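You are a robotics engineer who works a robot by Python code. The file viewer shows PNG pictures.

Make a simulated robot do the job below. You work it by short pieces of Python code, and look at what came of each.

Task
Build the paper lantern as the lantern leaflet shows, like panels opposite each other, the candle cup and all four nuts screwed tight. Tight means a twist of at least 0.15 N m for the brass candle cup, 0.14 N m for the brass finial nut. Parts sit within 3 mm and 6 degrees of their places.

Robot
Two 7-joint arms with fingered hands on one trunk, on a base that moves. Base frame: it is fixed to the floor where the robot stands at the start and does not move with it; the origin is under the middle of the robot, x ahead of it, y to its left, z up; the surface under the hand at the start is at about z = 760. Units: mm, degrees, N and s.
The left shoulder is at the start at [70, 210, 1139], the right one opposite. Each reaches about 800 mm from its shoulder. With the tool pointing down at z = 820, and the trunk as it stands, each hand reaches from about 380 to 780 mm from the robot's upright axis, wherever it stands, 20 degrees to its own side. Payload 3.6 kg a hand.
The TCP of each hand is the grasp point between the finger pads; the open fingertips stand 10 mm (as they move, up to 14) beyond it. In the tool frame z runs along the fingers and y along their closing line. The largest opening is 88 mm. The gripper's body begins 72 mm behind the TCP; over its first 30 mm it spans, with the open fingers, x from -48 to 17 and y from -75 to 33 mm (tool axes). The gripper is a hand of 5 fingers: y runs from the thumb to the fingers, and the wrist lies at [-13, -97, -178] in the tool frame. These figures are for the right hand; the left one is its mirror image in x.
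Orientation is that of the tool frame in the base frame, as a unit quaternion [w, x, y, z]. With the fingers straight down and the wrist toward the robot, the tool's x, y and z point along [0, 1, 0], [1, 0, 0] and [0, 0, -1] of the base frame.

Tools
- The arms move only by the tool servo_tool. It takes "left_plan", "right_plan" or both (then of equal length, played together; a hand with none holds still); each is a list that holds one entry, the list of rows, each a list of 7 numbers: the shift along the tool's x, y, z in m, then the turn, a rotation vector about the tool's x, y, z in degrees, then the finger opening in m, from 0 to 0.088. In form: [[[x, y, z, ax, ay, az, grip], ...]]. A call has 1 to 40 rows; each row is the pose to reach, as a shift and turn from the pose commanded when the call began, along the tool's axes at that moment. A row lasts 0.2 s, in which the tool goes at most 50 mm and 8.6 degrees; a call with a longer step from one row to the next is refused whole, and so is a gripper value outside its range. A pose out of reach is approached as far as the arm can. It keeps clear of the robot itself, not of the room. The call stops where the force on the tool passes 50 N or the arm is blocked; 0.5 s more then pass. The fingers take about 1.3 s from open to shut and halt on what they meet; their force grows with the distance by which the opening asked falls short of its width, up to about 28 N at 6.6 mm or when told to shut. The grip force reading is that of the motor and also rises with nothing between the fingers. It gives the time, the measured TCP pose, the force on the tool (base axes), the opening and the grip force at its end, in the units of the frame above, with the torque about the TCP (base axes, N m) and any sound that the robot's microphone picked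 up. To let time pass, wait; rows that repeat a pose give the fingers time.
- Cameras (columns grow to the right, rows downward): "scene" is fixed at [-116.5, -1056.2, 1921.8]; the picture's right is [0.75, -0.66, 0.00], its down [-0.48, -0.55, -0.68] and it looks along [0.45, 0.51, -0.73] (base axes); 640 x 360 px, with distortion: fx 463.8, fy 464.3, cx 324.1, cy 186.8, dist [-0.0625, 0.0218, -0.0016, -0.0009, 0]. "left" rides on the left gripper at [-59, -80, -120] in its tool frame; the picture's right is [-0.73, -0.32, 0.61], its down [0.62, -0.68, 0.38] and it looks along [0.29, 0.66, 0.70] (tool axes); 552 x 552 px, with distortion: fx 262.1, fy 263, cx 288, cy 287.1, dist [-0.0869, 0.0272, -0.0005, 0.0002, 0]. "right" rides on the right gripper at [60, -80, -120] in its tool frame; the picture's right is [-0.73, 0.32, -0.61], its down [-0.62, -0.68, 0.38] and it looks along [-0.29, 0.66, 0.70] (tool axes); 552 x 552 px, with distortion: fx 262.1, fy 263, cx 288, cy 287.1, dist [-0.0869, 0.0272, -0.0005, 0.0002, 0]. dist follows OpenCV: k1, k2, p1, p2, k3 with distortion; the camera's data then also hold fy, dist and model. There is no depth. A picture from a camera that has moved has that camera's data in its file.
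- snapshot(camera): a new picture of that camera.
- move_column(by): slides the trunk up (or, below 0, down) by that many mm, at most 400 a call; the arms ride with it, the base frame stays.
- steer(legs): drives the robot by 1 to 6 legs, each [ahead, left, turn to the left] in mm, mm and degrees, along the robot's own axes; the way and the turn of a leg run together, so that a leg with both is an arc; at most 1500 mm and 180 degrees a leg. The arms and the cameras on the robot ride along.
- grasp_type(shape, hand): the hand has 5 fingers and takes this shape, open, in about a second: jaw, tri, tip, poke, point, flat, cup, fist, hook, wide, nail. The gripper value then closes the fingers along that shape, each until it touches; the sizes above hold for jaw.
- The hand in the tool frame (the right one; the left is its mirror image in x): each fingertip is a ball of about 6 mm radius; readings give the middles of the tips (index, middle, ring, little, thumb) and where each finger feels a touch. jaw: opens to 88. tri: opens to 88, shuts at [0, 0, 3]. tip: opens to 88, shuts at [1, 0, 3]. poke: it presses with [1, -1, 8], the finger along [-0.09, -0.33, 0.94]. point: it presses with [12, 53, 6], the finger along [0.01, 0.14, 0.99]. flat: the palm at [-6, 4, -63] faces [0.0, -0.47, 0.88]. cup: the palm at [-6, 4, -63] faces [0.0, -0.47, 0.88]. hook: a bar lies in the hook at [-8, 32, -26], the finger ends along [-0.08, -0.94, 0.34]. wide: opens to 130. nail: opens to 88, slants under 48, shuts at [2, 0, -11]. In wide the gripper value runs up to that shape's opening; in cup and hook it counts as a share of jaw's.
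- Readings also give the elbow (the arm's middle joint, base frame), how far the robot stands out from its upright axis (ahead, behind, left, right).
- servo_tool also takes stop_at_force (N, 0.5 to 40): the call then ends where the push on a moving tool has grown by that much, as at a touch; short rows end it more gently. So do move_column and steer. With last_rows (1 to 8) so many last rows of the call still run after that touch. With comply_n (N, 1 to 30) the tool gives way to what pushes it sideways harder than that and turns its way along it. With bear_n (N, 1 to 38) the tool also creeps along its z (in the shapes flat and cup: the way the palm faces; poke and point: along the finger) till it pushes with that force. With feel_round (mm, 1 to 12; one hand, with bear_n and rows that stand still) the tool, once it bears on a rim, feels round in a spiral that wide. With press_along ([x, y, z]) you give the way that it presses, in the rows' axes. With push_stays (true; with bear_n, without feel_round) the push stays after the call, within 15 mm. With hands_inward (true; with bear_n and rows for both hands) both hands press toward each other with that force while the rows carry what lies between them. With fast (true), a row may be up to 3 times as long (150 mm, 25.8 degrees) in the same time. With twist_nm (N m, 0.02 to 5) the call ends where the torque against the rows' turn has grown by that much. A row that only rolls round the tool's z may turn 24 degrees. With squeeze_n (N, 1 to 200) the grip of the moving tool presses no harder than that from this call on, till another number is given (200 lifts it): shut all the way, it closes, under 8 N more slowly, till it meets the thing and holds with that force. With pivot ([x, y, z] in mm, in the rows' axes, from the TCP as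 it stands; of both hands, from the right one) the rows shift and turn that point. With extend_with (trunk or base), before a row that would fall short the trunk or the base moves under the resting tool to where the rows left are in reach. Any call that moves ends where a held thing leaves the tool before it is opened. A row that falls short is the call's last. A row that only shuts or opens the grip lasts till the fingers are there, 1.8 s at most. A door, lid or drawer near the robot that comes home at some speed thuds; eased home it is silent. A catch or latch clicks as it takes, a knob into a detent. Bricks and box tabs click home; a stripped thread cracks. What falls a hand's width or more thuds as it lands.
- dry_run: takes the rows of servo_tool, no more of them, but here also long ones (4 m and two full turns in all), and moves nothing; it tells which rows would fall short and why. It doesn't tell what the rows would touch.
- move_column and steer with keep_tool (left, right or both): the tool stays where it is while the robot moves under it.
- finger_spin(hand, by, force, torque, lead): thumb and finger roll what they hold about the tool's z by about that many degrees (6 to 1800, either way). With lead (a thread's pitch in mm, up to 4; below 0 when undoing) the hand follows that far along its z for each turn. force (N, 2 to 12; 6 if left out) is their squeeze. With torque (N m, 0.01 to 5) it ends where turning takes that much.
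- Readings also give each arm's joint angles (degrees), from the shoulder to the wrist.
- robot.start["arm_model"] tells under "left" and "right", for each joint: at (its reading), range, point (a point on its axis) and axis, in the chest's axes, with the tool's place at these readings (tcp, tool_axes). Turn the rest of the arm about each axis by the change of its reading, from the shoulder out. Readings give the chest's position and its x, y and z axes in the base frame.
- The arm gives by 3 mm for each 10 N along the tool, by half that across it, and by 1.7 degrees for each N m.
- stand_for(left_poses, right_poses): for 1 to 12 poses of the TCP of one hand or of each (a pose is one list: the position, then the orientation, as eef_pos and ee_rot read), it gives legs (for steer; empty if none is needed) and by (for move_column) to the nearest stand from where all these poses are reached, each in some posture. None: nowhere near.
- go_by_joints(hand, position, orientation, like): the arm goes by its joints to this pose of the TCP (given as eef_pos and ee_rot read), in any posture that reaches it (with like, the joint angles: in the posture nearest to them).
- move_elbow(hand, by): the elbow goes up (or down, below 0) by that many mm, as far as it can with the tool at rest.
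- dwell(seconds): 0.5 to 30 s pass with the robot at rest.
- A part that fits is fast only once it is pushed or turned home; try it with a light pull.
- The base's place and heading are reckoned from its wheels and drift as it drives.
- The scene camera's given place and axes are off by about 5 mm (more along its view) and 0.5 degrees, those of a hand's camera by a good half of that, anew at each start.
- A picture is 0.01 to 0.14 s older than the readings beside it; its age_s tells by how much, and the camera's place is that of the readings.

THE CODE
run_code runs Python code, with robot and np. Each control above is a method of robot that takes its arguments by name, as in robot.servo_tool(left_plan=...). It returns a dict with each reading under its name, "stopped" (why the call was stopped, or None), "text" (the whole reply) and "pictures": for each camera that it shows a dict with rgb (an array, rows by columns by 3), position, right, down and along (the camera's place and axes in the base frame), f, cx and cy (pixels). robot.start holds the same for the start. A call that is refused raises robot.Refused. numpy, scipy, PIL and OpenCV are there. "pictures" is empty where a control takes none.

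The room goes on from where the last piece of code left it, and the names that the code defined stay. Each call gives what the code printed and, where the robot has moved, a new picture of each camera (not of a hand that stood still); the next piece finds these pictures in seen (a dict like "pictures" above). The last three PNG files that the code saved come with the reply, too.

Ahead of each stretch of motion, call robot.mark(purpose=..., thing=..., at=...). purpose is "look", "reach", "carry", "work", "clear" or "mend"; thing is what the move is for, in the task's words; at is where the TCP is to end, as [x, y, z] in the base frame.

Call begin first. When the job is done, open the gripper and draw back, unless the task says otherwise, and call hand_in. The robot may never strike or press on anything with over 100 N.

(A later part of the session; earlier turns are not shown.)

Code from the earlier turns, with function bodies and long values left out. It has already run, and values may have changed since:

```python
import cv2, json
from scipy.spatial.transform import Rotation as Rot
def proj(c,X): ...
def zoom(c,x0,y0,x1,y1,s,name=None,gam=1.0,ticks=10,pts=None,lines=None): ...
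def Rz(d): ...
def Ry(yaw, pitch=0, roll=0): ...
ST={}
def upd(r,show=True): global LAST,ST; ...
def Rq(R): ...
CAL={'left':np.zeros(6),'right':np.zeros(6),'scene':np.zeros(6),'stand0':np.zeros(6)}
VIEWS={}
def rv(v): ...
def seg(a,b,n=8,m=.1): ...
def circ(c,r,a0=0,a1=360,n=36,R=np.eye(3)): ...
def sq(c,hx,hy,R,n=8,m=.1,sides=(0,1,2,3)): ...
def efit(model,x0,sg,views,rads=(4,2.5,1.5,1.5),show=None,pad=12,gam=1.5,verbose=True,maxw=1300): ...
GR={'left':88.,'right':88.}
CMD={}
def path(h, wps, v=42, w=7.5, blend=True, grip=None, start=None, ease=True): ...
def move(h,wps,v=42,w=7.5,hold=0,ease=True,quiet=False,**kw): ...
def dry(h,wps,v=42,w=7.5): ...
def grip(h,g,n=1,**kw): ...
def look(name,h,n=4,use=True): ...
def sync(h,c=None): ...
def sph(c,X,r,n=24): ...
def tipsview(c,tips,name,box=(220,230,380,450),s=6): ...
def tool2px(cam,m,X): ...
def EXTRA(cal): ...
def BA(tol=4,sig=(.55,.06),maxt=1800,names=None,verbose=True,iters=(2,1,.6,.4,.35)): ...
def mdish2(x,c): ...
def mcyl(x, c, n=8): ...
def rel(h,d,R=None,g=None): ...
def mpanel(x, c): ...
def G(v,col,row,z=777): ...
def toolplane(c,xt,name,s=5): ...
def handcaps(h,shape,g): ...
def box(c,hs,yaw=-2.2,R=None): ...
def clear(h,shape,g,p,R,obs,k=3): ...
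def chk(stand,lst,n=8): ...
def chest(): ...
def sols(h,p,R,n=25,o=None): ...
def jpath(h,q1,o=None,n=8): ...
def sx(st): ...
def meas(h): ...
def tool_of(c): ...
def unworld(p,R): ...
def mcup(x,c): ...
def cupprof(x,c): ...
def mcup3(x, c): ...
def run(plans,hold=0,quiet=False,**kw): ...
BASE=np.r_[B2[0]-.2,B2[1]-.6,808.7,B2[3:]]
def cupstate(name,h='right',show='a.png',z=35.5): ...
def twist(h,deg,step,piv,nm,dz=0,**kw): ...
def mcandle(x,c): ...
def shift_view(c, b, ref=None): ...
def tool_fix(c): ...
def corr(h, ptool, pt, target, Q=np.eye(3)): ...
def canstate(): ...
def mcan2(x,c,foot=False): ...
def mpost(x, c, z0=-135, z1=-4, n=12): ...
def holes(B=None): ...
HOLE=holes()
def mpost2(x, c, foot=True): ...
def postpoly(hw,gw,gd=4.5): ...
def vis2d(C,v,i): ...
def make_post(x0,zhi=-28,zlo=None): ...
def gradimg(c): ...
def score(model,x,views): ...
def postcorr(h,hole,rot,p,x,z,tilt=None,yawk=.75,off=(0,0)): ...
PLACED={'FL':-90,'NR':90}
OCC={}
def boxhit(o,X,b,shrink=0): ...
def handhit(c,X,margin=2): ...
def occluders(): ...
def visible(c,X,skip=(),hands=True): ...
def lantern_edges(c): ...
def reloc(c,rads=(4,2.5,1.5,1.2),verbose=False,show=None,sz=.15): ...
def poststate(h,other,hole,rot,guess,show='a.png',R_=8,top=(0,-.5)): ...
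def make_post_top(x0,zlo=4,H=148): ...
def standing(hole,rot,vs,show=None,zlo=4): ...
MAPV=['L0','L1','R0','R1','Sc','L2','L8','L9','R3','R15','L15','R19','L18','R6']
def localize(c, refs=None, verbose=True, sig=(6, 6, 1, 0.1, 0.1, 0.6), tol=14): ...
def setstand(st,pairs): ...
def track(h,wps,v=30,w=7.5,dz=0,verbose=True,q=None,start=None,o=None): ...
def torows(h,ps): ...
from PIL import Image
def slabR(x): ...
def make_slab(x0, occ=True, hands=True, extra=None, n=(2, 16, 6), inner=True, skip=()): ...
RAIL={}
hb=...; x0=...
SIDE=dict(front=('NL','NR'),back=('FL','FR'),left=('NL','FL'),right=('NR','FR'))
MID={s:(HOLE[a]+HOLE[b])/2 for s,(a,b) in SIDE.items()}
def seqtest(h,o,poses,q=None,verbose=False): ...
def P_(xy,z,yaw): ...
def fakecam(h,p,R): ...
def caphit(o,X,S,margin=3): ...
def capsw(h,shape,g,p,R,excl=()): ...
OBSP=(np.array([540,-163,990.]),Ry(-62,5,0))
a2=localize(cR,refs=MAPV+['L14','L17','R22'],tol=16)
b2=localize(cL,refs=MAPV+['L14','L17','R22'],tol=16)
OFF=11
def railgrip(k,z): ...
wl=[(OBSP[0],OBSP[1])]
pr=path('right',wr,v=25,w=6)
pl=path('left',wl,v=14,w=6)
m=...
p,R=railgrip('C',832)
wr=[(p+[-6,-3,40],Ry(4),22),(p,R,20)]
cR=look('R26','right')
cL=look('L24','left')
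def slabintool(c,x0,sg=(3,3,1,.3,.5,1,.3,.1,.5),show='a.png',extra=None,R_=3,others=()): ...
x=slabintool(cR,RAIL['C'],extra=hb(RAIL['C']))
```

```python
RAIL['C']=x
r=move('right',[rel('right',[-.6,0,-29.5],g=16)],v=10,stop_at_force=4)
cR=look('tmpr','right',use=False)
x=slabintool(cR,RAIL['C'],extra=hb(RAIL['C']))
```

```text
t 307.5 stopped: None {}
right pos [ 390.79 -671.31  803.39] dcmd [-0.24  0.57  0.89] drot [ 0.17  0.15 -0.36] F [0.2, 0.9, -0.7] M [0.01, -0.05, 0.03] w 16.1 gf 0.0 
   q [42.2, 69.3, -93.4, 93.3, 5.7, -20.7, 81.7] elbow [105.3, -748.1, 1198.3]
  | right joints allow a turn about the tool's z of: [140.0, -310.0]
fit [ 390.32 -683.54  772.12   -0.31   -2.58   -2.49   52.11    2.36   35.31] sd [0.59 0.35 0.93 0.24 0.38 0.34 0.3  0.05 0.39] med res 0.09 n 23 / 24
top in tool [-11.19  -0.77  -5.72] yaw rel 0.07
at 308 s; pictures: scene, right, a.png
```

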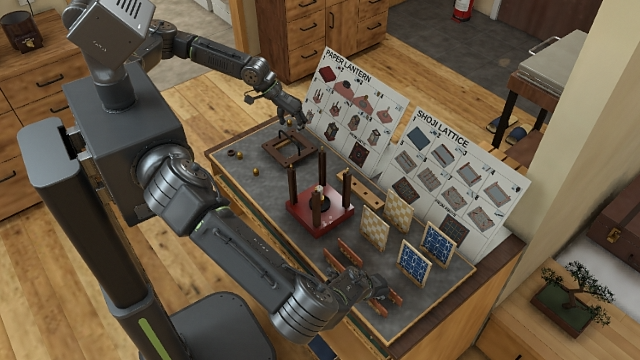

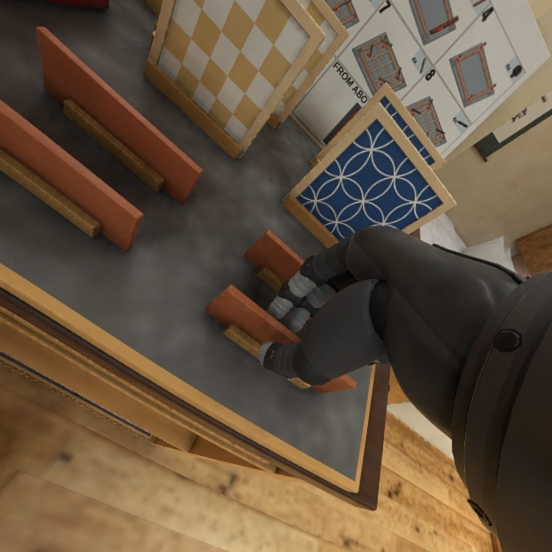

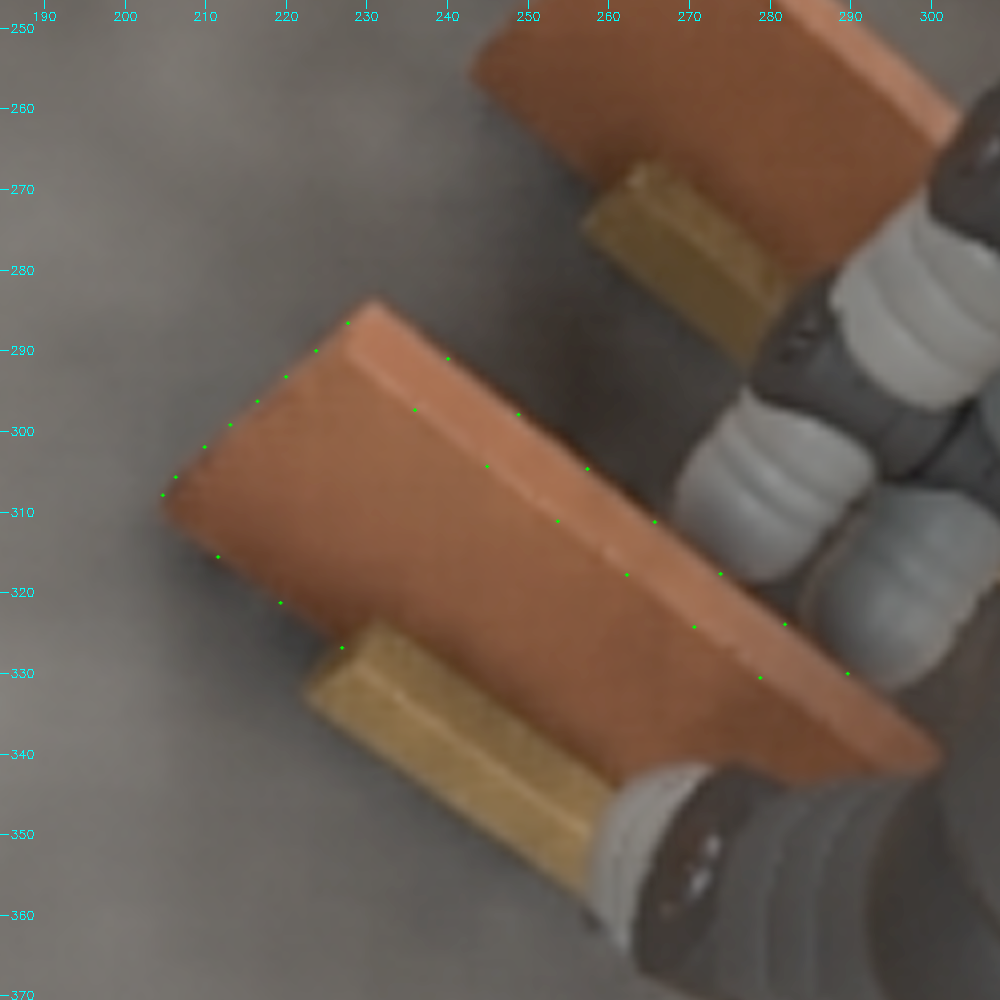

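```python
r=grip('right',0,squeeze_n=14)
def sidepose(s,zb,hgt=30,off=OFF):
    R=Ry(BASE[3]+(0 if s in('front','back') else 90));return MID[s]+R[:,0]*off+[0,0,zb+hgt],R
robot.mark(purpose='carry',thing='rail',at=list(map(float,sidepose('front',0)[0])))
r=move('right',[rel('right',[0,0,14])],v=5,stop_at_force=6,ease=False)
cR=look('R27','right',use=False)
zoom(cR,180,230,420,430,5,'a.png',1.5,20);print(r['text'][:0],ST['right_fingertips'],ST.get('right_touch'))
```

```text
t 309.2 stopped: None {}
right pos [ 391.29 -671.21  803.29] dcmd [0.26 0.67 0.79] drot [ 0.01 -0.01 -0.03] F [1.7, 0.4, -0.6] M [0.03, -0.03, 0.05] w 1.9 gf 13.9 
   q [42.1, 69.3, -93.3, 93.2, 5.6, -20.6, 81.7] elbow [105.3, -748.1, 1198.3]
  | left_mean force: [-0.16, -0.11, 0.22]
  | right_mean force: [0.37, -0.05, 0.23]
  | right_touch: [[6.2, 2.0, 3.8], [-12.0, 1.7, 2.7], -, -, [-1.4, -2.9, 2.4]]
  | right joints allow a turn about the tool's z of: [140.0, -310.0]
t 310.3 stopped: None {}
right pos [ 389.8  -673.71  814.88] dcmd [-1.24 -1.83 -1.62] drot [ 0.17 -0.01 -0.03] F [0.3, 0.1, 0.5] M [0.01, -0.01, -0.02] w 0.5 gf 14.1 
   q [44.1, 71.1, -94.3, 95.7, 8.3, -21.5, 79.6] elbow [97.8, -750.4, 1208.0]
  | right_touch: [[7.5, 1.9, 3.1], [-6.8, 2.1, 2.8], -, -, [-0.5, -2.8, 1.7]]
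  | right joints allow a turn about the tool's z of: [140.0, -310.0]
 [[7.7, 4.5, 3.2], [-6.8, 4.1, 3.5], [-20.8, -5.2, -54.5], [-30.6, -4.5, -59.4], [-0.5, -7.4, 2.4]] [[7.5, 1.9, 3.1], [-6.8, 2.1, 2.8], None, None, [-0.5, -2.8, 1.7]]
at 310 s; pictures: scene, right, a.png
```

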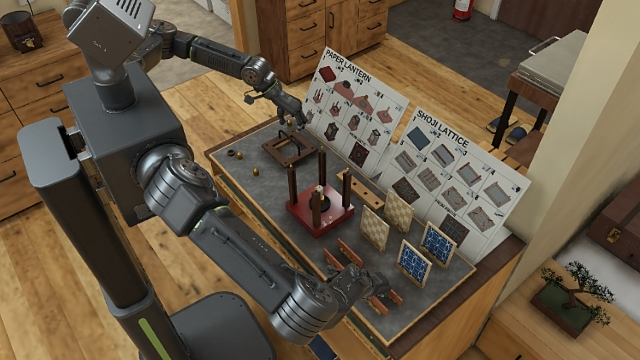

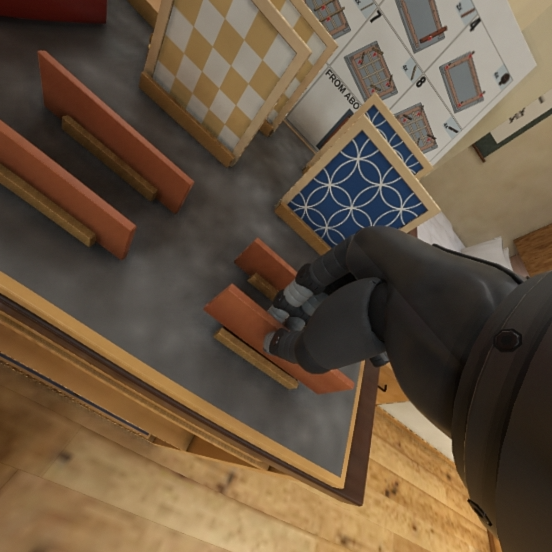

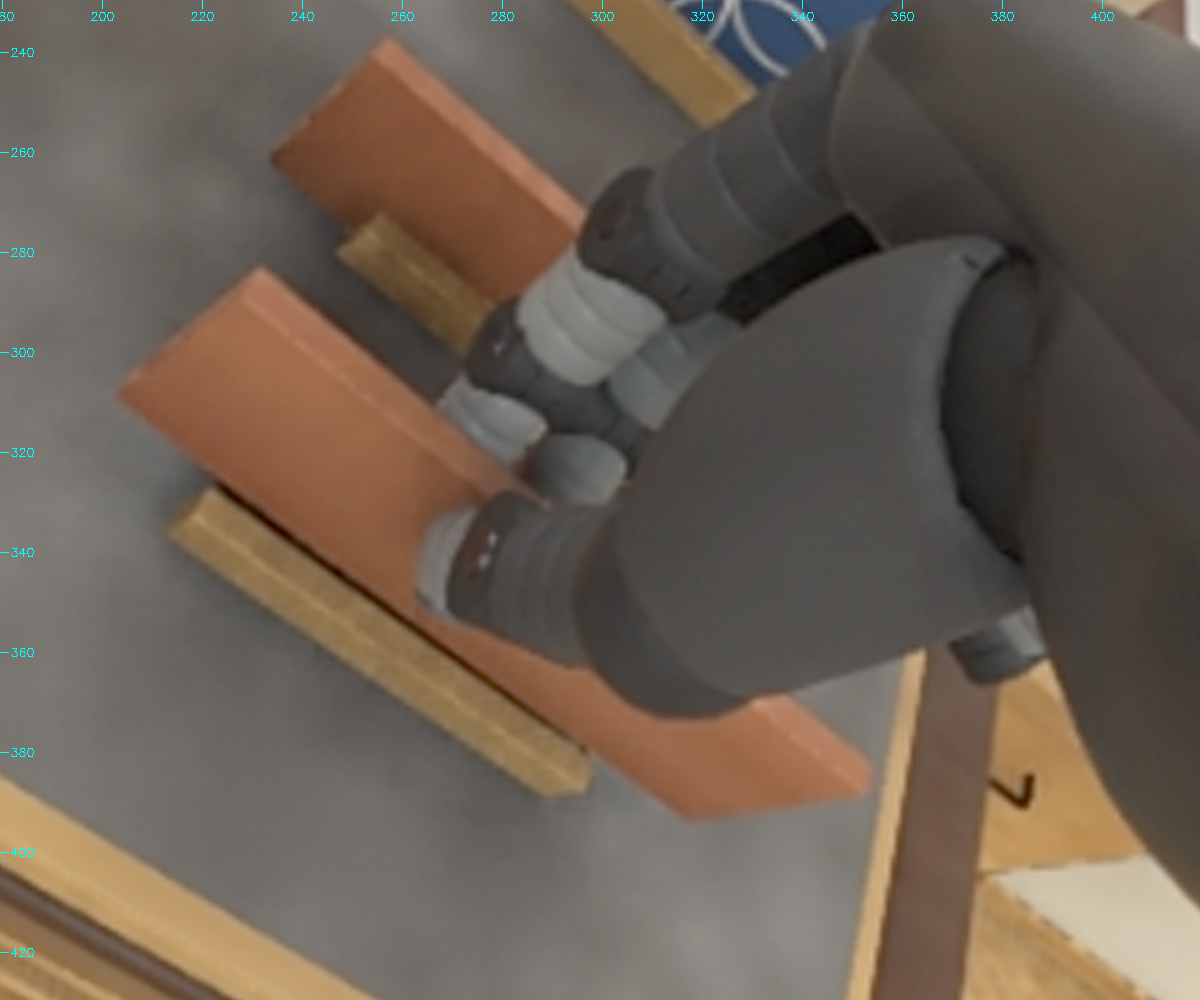

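```python
from matplotlib.path import Path as MPath
HM=np.array([(260,334),(265,310),(270,299),(281,286),(294,264),(308,260),(350,230),(380,220),(560,268),(560,560),(470,560),(398,402),(386,370),(371,370),(365,361),(331,373),(316,376),(302,373),(294,366),(260,355)],np.float32)
def inpoly(uv): return np.array([cv2.pointPolygonTest(HM,(float(a),float(b)),False)>=0 for a,b in uv],bool)
_handhit0=handhit
def handhit(c,X,margin=2):
    if c['cam']=='right' and ST['right_width']<9 and ST['right_shape']=='tri':
        out=inpoly(proj(c,X));o=c['position'];return out|caphit(o,X,capsw('left',ST['left_shape'],max(ST['left_width'],0),*meas('left')),margin)
    return _handhit0(c,X,margin)
def slab_from(Rr,o,dims):
    # parameters for a given rotation
    z=Rr[:,2];ax=np.cross([0,0,1],z);s=np.linalg.norm(ax);v=ax/(s+1e-12)*np.degrees(np.arcsin(s));M=rv(v).T@Rr
    return np.r_[o,v[:2],np.degrees(np.arctan2(M[1,0],M[0,0])),dims]
def held0(p,R,H,dims):
    # H=(bottom centre in tool, rotation in tool)
    return slab_from(R@H[1],p+R@H[0],dims)
RT0=np.array([[0,1,0],[1,0,0],[0,0,-1.]])
p,R=tool_of(cR);x0=held0(p,R,(np.array([-11.2,-.5,30]),RT0),[52,2.36,35.6])
m=make_slab(x0,n=(2,24,8))
x=efit(m,x0,[2,2,2,2,3,2,.5,.2,.5],[cR],rads=(3,2,1.2,1.2),show='a.png')
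print(R.T@(x[:3]-p),Rot.from_matrix(R.T@slabR(x)@RT0.T).as_rotvec(degrees=True))
```

```text
Traceback (most recent call last):
  File "code121", line 1, in <module>
    from matplotlib.path import Path as MPath
ModuleNotFoundError: No module named 'matplotlib'
at 310 s; pictures: none, as the robot has not moved
```

```python
HM=np.array([(260,334),(265,310),(270,299),(281,286),(294,264),(308,260),(350,230),(380,220),(560,268),(560,560),(470,560),(398,402),(386,370),(371,370),(365,361),(331,373),(316,376),(302,373),(294,366),(260,355)],np.float32)
def inpoly(uv): return np.array([cv2.pointPolygonTest(HM,(float(a),float(b)),False)>=0 for a,b in uv],bool)
_handhit0=handhit
def handhit(c,X,margin=2):
    if c['cam']=='right' and ST['right_width']<9 and ST['right_shape']=='tri':
        out=inpoly(proj(c,X));o=c['position'];return out|caphit(o,X,capsw('left',ST['left_shape'],max(ST['left_width'],0),*meas('left')),margin)
    return _handhit0(c,X,margin)
def slab_from(Rr,o,dims):
    z=Rr[:,2];ax=np.cross([0,0,1],z);s=np.linalg.norm(ax);v=ax/(s+1e-12)*np.degrees(np.arcsin(s));M=rv(v).T@Rr
    return np.r_[o,v[:2],np.degrees(np.arctan2(M[1,0],M[0,0])),dims]
def held0(p,R,H,dims): return slab_from(R@H[1],p+R@H[0],dims)
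RT0=np.array([[0,1,0],[1,0,0],[0,0,-1.]])
p,R=tool_of(cR);x0=held0(p,R,(np.array([-11.2,-.5,30]),RT0),[52,2.36,35.6])
m=make_slab(x0,n=(2,24,8))
x=efit(m,x0,[2,2,2,2,3,2,.5,.2,.5],[cR],rads=(3,2,1.2,1.2),show='a.png')
print(R.T@(x[:3]-p),Rot.from_matrix(R.T@slabR(x)@RT0.T).as_rotvec(degrees=True))
```

```text
fit [ 389.44 -682.63  784.82    1.41    0.57   -2.36   51.77    2.55   35.64] sd [0.54 0.51 1.03 0.45 0.42 0.32 0.4  0.07 0.41] med res 0.14 n 53 / 60
[-10.1   -0.46  31.24] [ 0.55  1.22 -0.05]
at 310 s; pictures: a.png
```

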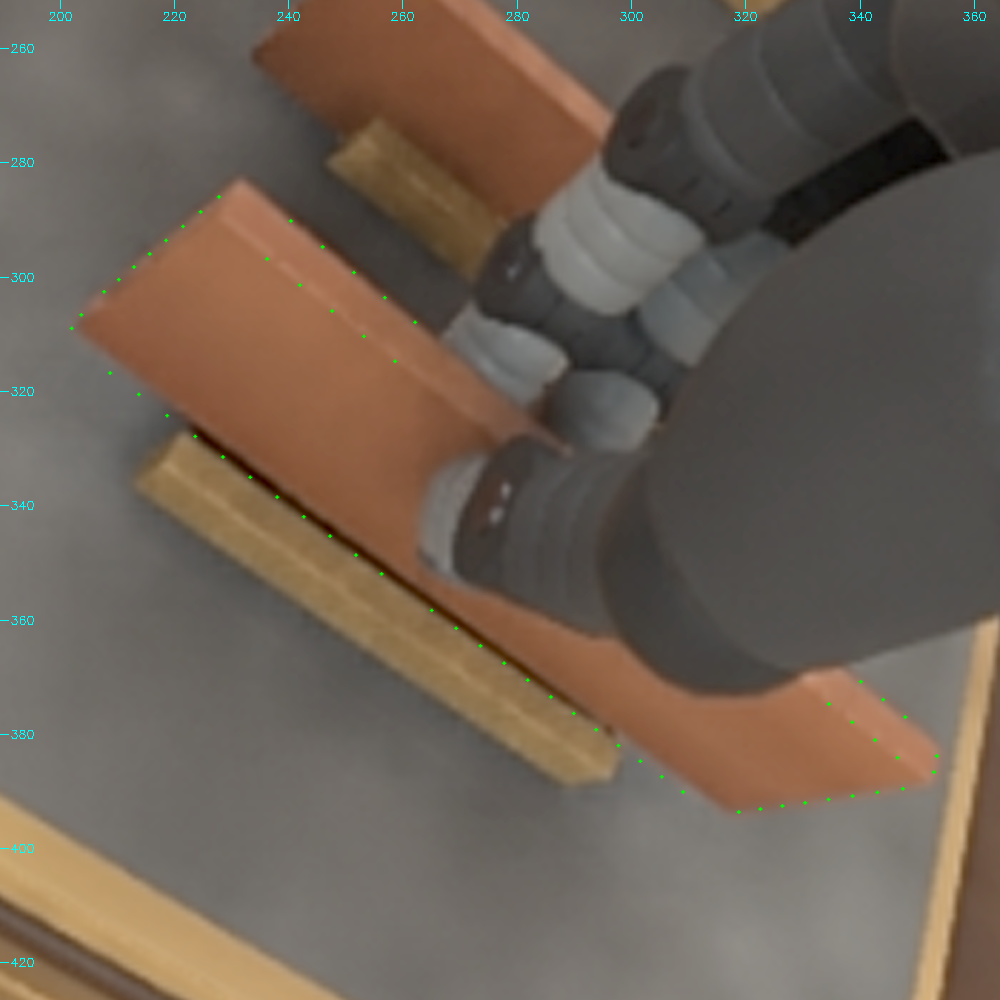

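```python
pT,RT=sidepose('front',175)
wr=[(np.array([395,-645,890.]),RT),(np.array([412,-530,1000.]),RT),(np.array([428,-430,1030.]),RT),(pT+[0,-15,10],RT),(pT,RT)]
print(track('right',wr,verbose=False))
r=move('right',wr,v=36)
cR=look('R28','right',use=False);cL=look('L25','left',use=False)
zoom(cR,100,150,450,480,3.5,'a.png',1.5,20);zoom(cL,300,0,552,330,4,'b.png',1.5,20)
```

```text
(np.float64(0.0), np.float64(6.3), array([  96,   24, -118,  124,   41,  -74,  110]))
t 313.8 stopped: None {}
right pos [ 439.91 -324.21 1013.63] dcmd [ 0.54  0.91 -0.07] drot [ 0.09 -0.09 -0.04] F [-0.2, -0.3, -0.4] M [0.0, -0.01, 0.02] w 0.8 gf 14.5 
   q [89.5, 26.6, -110.9, 125.0, 39.4, -79.6, 104.3] elbow [320.6, -611.5, 1288.4]
  | right_touch: [[7.1, 2.4, 3.3], [-6.5, 2.0, 3.2], -, -, [-0.1, -3.0, 2.5]]
  | right joints allow a turn about the tool's z of: [110.0, -60.0]
at 314 s; pictures: scene, right, a.png, b.png
```

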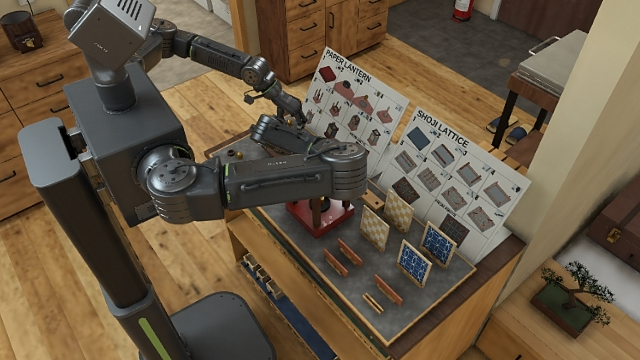

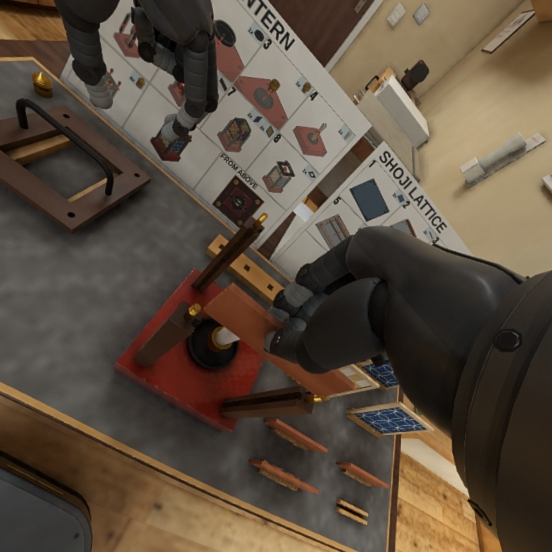

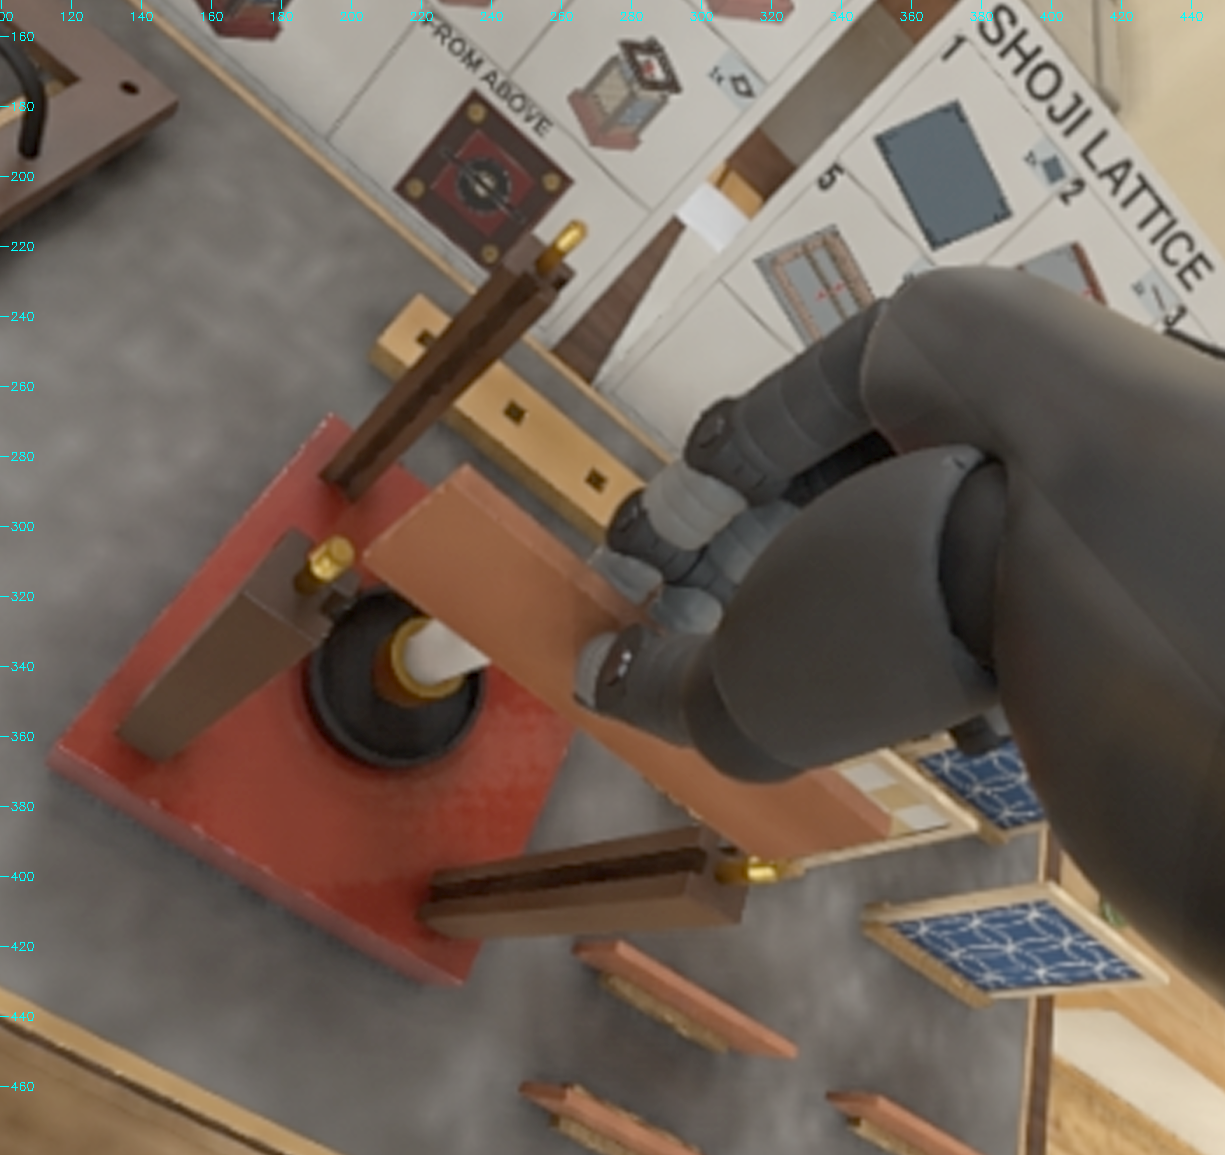

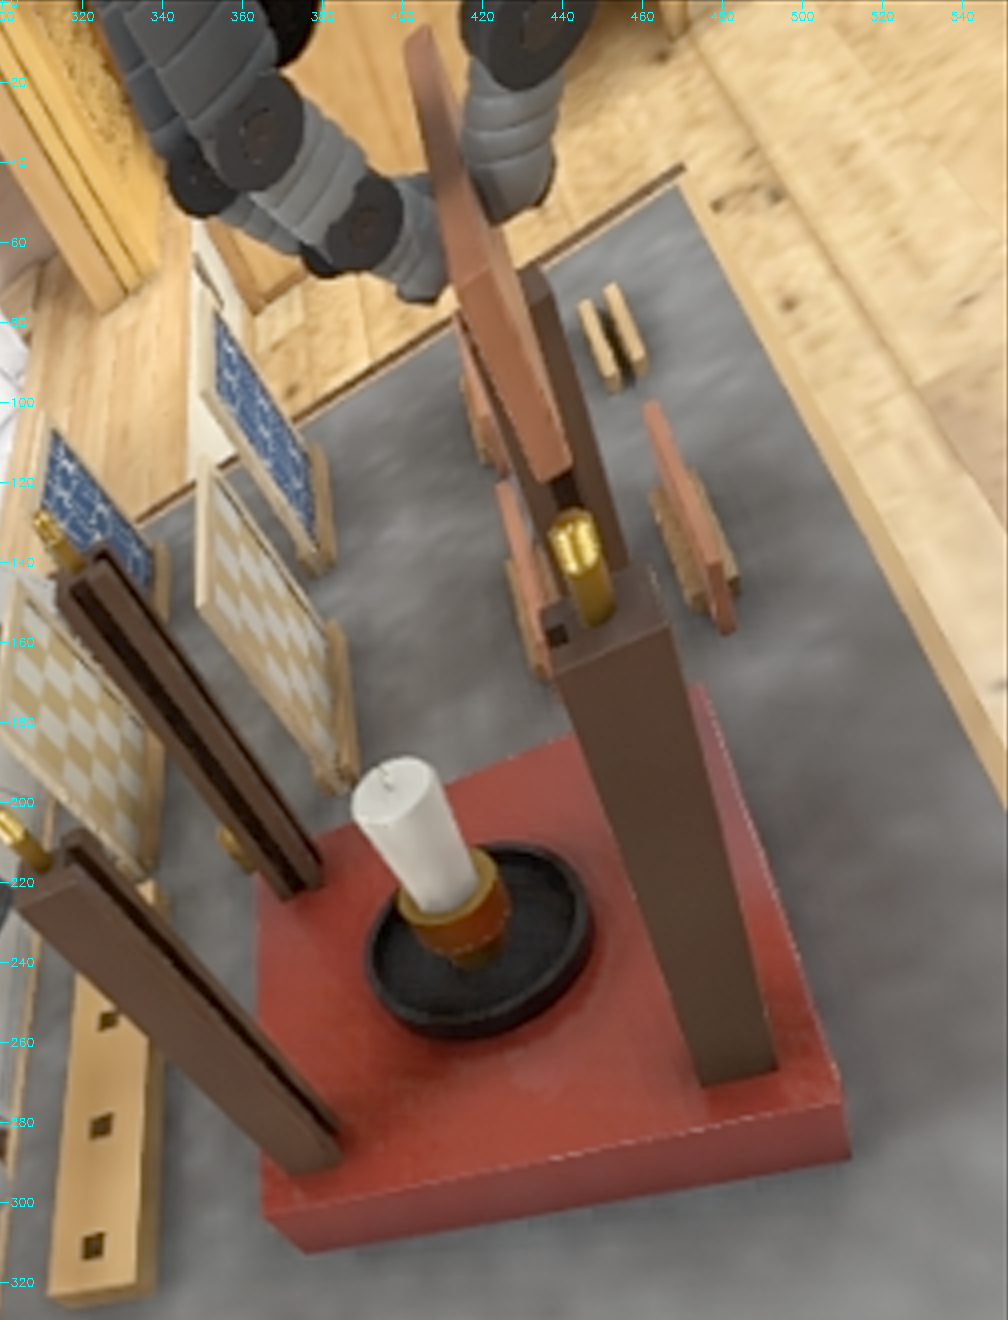

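```python
PK=['NL','NR','FL','FR'];PH=148.5
def post_edges(k,c):
    x0=np.r_[HOLE[k],0,0,BASE[3]+PLACED[k],8.6,3.05,PH];Rr=Rz(x0[5]);o=x0[:3];C=postpoly(8.6,3.05);P=lambda i,z:o+Rr@np.r_[C[i],z]
    v=Rr.T@(c['position']-o);vi=[i for i in(0,1,4,5,6,9,10,11) if vis2d(C,v,i)]
    E=[seg(P(i,4),P(i,PH-3),12,.01) for i in vi]
    E+=[seg(P(i,PH),P(j,PH),5,.15) for i,j in((10,11),(11,0))]+[seg(P(i,PH),P(j,PH),2,.35) for i,j in((0,1),(4,5),(5,6),(9,10))]
    E+=[seg(P(i,0),P(j,0),4,.2) for (i,j),nn in(((10,11),(0,1)),((11,0),(-1,0))) if np.dot(nn,v[:2])>25]
    E=np.vstack(E);ms=visible(c,E[:,:3],(k,))&~boxhit(c['position'],E[:,:3],box(o+[0,0,PH+11],[3.2,3.2,11]))
    a=np.degrees(np.arctan2(*(c['position']-o)[[1,0]]));u=Rz(a)@[0,1,0]
    S=np.vstack([seg(o+[0,0,PH+4]+s*2.6*u,o+[0,0,PH+17]+s*2.6*u,4,.05) for s in(-1,1)])
    return np.vstack([E[ms],S[visible(c,S[:,:3],(k,))]])
def base_edges(c):
    Rb=Rz(BASE[3]);v=Rb.T@(c['position']-BASE[:3]);I=np.eye(3);parts=[];N=[(0,-1),(1,0),(0,1),(-1,0)]
    for i in range(4):
        near=np.dot(N[i],v[:2])-78
        if near<0 or near>25: parts.append((sq([0,0,0],77.88 if near<0 else 77.6,77.88 if near<0 else 77.6,I,16,.05,(i,)),()))
        if near>25: parts.append((sq([0,0,-36.2],77.9,77.9,I,8,.05,(i,)),()))
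    a=np.degrees(np.arctan2(v[1],v[0]))
    parts.append((np.vstack([circ([0,0,9.7],33.85,a+95,a+265,10),circ([0,0,0],33.85,a-80,a+80,10)]),('dish','dish2')))
    out=[]
    for E,skip in parts:
        E=np.c_[E[:,:3]@Rb.T+BASE[:3],E[:,3:]@Rb.T];out.append(E[visible(c,E[:,:3],skip)])
    return np.vstack(out)
def slabbox(x,pad=1): 
    Rr=slabR(x);return (x[:3]+Rr[:,2]*x[8]/2,np.array([x[7]+pad,x[6]+pad,x[8]/2+pad]),Rr)
def inimg(c,E): 
    uv=proj(c,E[:,:3]);return E[(uv>3).all(1)&(uv<548).all(1)]
PT={k:np.zeros(2) for k in PK}
def joint(vs,xs,sgs=(2,2,2,2,3,2,.15,.1,.2),show=('a.png','b.png'),rads=(2,1.5,1.2,1.2),n=(2,24,8),nice=None):
    OCC['held']=slabbox(xs);Es={}
    for c in vs: Es[id(c)]=([inimg(c,post_edges(k,c)) for k in PK],inimg(c,base_edges(c)))
    OCC.pop('held');ms=make_slab(xs,n=n,extra=[box(HOLE[k]+[0,0,PH+11],[3.2,3.2,11]) for k in PK]);idx={id(c):i for i,c in enumerate(vs)}
    def m(x,c,only=False):
        ps,be=Es[id(c)];out=[ms(x[:9],c)]
        for j,E in enumerate(ps):
            E=E.copy();E[:,:2]+=np.outer((E[:,2]-BASE[2])/PH,x[9+2*j:11+2*j]);out.append(E)
        E=np.vstack(out+[be]);d=x[17+6*idx[id(c)]:23+6*idx[id(c)]];Q=rv(d[3:]);o=BASE[:3]+[0,0,100]
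        return np.c_[(E[:,:3]-o)@Q.T+o+d[:3],E[:,3:]@Q.T]
    x0=np.r_[xs,np.concatenate([PT[k] for k in PK]),np.zeros(6*len(vs))];sg=np.r_[sgs,[.35]*8,[1,1,.7,.15,.15,.25]*len(vs)]
    x=efit(m,x0,sg,vs,rads=rads,verbose=False)
    if show:
        for c,nm in zip(vs,show):
            pp=proj(c,m(x,c)[:,:3]);foc=proj(c,np.array([xs[:3]+slabR(xs)@[0,s*68,z] for s in(-1,1) for z in(-35,min(xs[8],45))]));lo=foc.min(0)-15;hi=foc.max(0)+15;s=1100/(hi-lo).max();lo=np.round(lo);hi=np.round(hi)
            im=zoom(c,*lo,*hi,s,None,1.6,20)
            for q in pp: cv2.circle(im,(int(((q[0]-lo[0]+.5)*s-.5)*16),int(((q[1]-lo[1]+.5)*s-.5)*16)),20,(0,255,0),-1,cv2.LINE_AA,4)
            Image.fromarray(im).save(nm)
    return x
HELD={}
def slabstate(s,show=('a.png','b.png'),other=True,R_=2):
    p,R=meas('right');xs=held0(p,R,HELD['H'],HELD['dims']);OCC['held']=slabbox(xs,3)
    vs=[reloc(look('tmp'+k,k,use=False)) for k in ['right']+(['left'] if other else [])];OCC.pop('held')
    p,R=tool_fix(vs[0]);xs=held0(p,R,HELD['H'],HELD['dims'])
    m=make_slab(xs,n=(2,24,8));xs=efit(m,xs,(1.5,1.5,1,1.5,2,1.5,0,0,0),vs,rads=(4,2.5,1.5),verbose=False)
    x=joint(vs,xs,show=show);xs=x[:9];Rr=slabR(xs);tops={k:HOLE[k]+np.r_[x[9+2*j:11+2*j],PH] for j,k in enumerate(PK)}
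    d=x[17:23];Q=rv(d[3:]);o=BASE[:3]+[0,0,100];pc=Q.T@(p-o-d[:3])+o;Rc_=Q.T@R
    HELD['H']=(Rc_.T@(xs[:3]-pc),Rc_.T@Rr)
    a,b=SIDE[s];f=np.clip((xs[2]-BASE[2])/PH,0,1);A=HOLE[a]+(tops[a]-HOLE[a])*f;B=HOLE[b]+(tops[b]-HOLE[b])*f;u=(A-B)/np.linalg.norm(A-B);u*=np.sign(u@Rr[:,1]);nrm=np.cross(u,[0,0,1]);mid=(A+B)/2
    e=xs[:3]-mid;yaw=np.degrees(np.arcsin(np.cross(u,Rr[:,1])[2]))
    print('%s: lateral %.2f along %.2f height over tops %.1f | yaw %.2f lean %.2f slope %.2f | dims'%(s,e@nrm,e@u,xs[2]-BASE[2]-PH,yaw,np.degrees(np.arcsin(Rr[:,2]@nrm)),np.degrees(np.arcsin(Rr[2,1]))),xs[6:],'in tool',HELD['H'][0],'tops',x[9:17].round(1),'cams',x[17:].round(1))
    HELD.update(x=xs,p=pc,mid=mid,Rg=np.c_[nrm,u,[0,0,1]],tops=tops,vs=vs);return xs
def slabcorr(zb,k=1.,kt=1.):
    xs=HELD['x'];v=Rot.from_matrix(HELD['Rg']@slabR(xs).T).as_rotvec(degrees=True);Q=rv(v*[kt,kt,k])
    return corr('right',HELD['p'],xs[:3],np.r_[HELD['mid'][:2],BASE[2]+zb],Q)
HELD.update(H=(np.array([-10.5,-.5,30]),RT0),dims=[52,2.4,35.6])
xs=slabstate('front')
```

```text
front: lateral -0.77 along 2.79 height over tops 23.5 | yaw -0.36 lean 3.11 slope 1.02 | dims [52.28  2.53 35.21] in tool [-10.78  -1.01  31.22] tops [ 0.4  0.3 -0.4 -0.2  0.1  0.   0.  -0.2] cams [-0.3 -0.   1.6  0.1  0.   0.  -0.   0.3  0.7 -0.   0.1  0.1]
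at 314 s; pictures: a.png, b.png
```

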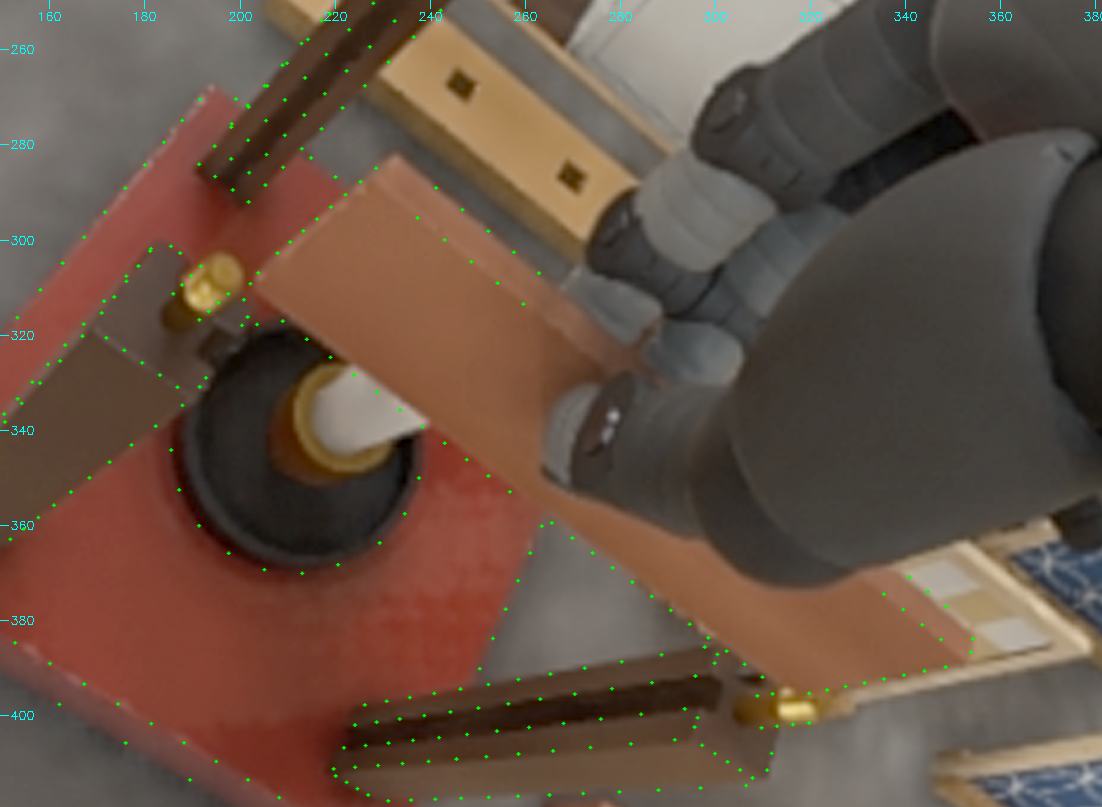

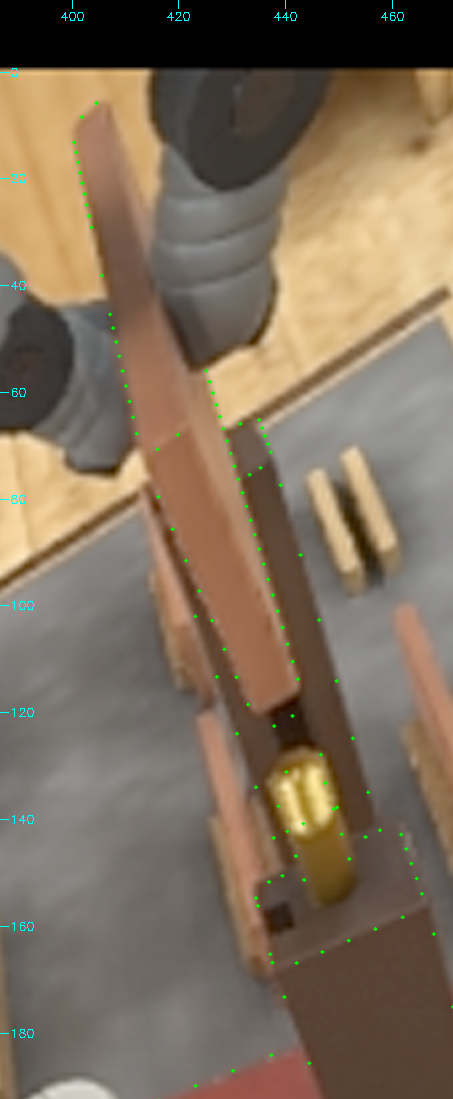

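```python
vs=HELD['vs'];x1=xs.copy();x1[2]+=2.5;x1[8]=32.5;x1[0]-=.7
x=joint(vs,x1,sgs=(2,2,2,2,3,2,1,.3,3),n=(4,24,8));print(x[:9],x[9:17],x[17:])
zoom(vs[1],395,0,465,170,7,'c.png',1.6,10)
```

```text
[ 438.17 -333.64  982.69    1.45    3.79   -3.02   52.84    2.48   32.95] [ 0.42  0.41 -0.37 -0.27  0.12  0.06  0.02 -0.14] [-0.26 -0.04  1.26  0.1   0.03  0.01 -0.01  0.22  0.69 -0.02  0.1   0.1 ]
at 314 s; pictures: a.png, b.png, c.png
```

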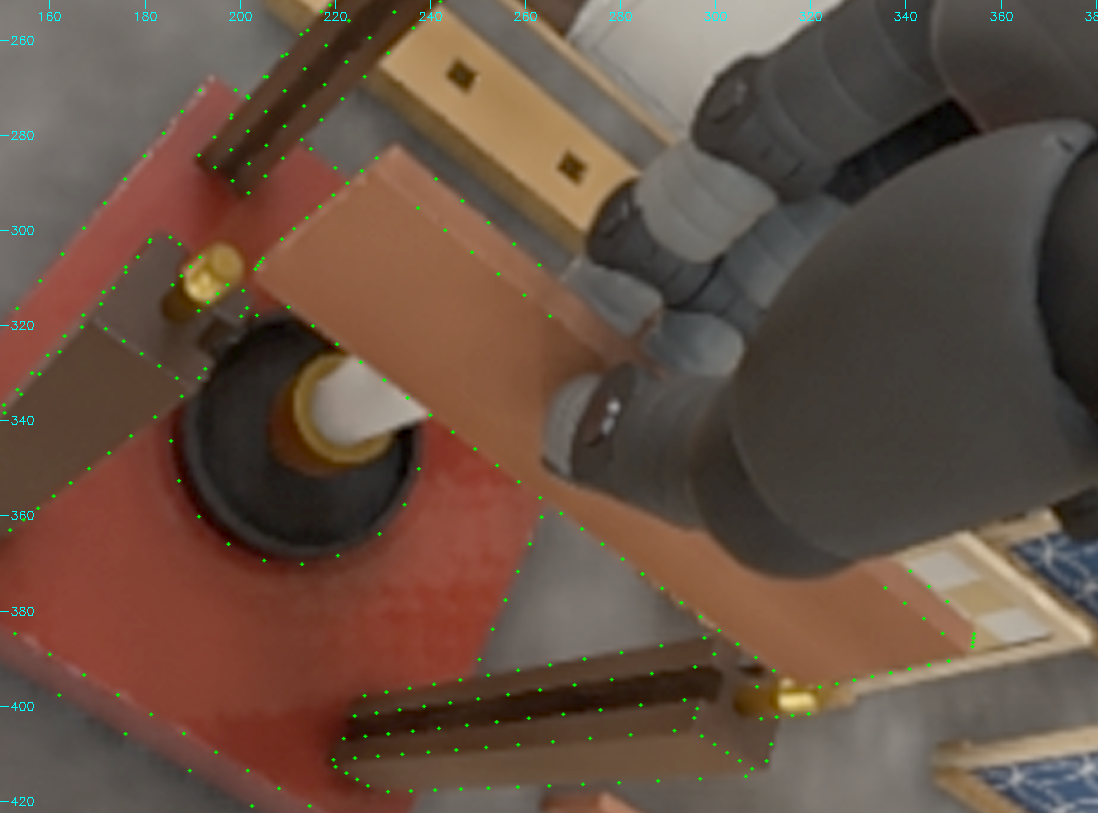

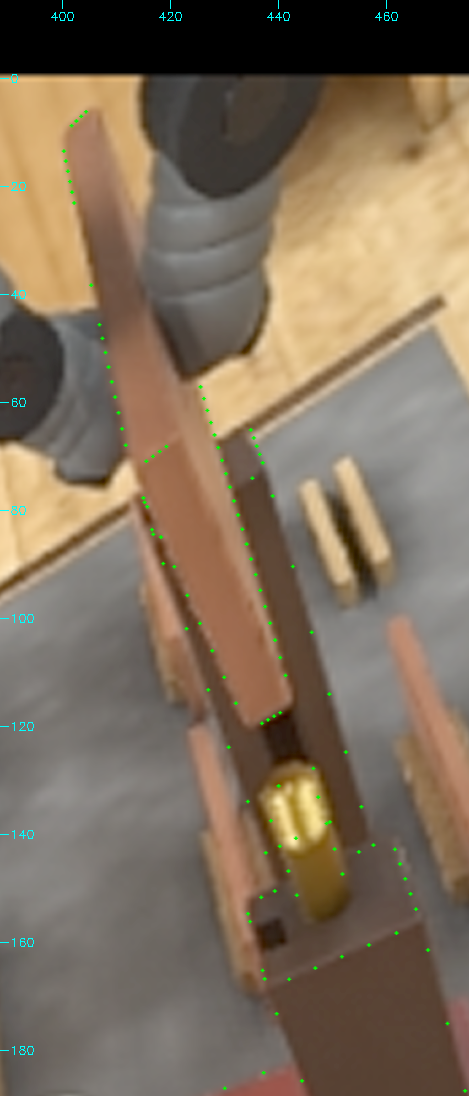

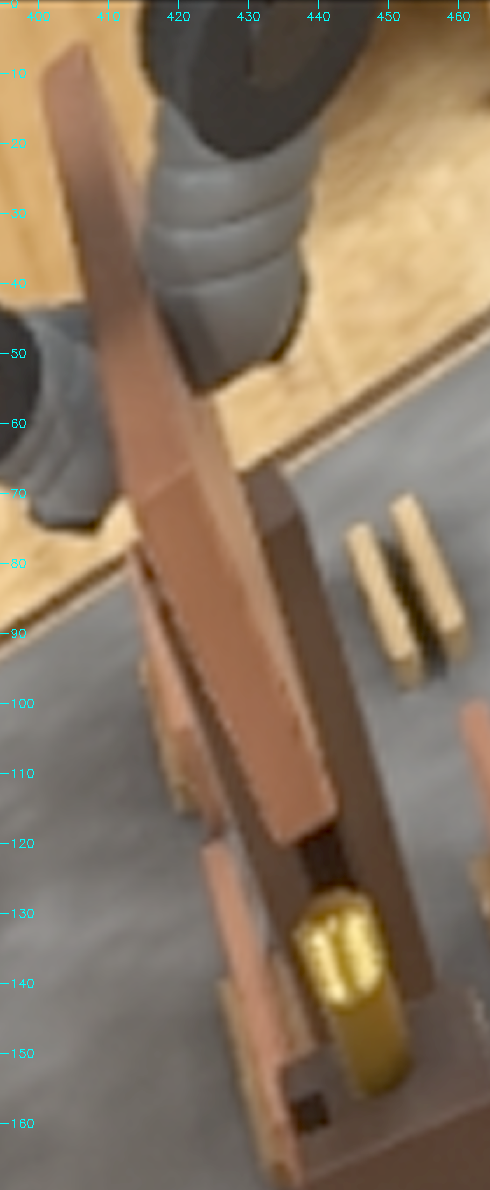

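```python
HELD['dims']=[52.8,2.48,33.0];p,R=tool_fix(vs[0]);HELD['H']=(R.T@(x[:3]+[0,0,1.3]-p),R.T@slabR(x))
xs=slabstate('front',show=None)
t1=slabcorr(PH+24);t2=slabcorr(PH+3.5);print(t1[0]-CMD['right'][0])
r=run({'right':path('right',[t1],v=2,w=1.5,ease=False)+path('right',[t2],v=4.5,start=t1,ease=False)},stop_at_force=2.5)
xs=slabstate('front')
```

```text
front: lateral -0.90 along 2.35 height over tops 25.5 | yaw -0.44 lean 3.82 slope 1.25 | dims [52.82  2.48 33.01] in tool [-11.24  -1.13  29.49] tops [ 0.5  0.4 -0.4 -0.3  0.1  0.   0.  -0.1] cams [-0.2 -0.   1.3  0.1  0.   0.  -0.   0.2  0.7 -0.   0.1  0.1]
[-1.22 -1.64 -1.73]
t 316.7 stopped: None {}
right pos [ 437.42 -325.31  990.82] dcmd [-0.74  1.44 -0.65] drot [-0.24  0.06 -0.04] F [0.4, -0.3, -0.3] M [0.0, -0.01, -0.01] w 0.7 gf 13.4 
   q [95.3, 20.5, -123.5, 124.7, 33.8, -76.2, 115.8] elbow [335.6, -588.8, 1307.7]
  | right_touch: [[6.6, 2.1, 3.1], [-6.5, 2.4, 3.3], -, -, [-0.5, -3.2, 2.8]]
  | right joints allow a turn about the tool's z of: [80.0, -70.0]
front: lateral -0.19 along 0.77 height over tops 1.6 | yaw -0.90 lean -0.02 slope -0.30 | dims [52.66  2.52 32.92] in tool [-11.04  -1.29  29.48] tops [ 0.5  0.6 -0.4 -0.6  0.1 -0.  -0.  -0.2] cams [ 0.2 -0.2  1.   0.1  0.2  0.1  0.   0.1  0.8  0.   0.1  0.1]
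at 317 s; pictures: scene, right, a.png, b.png
```

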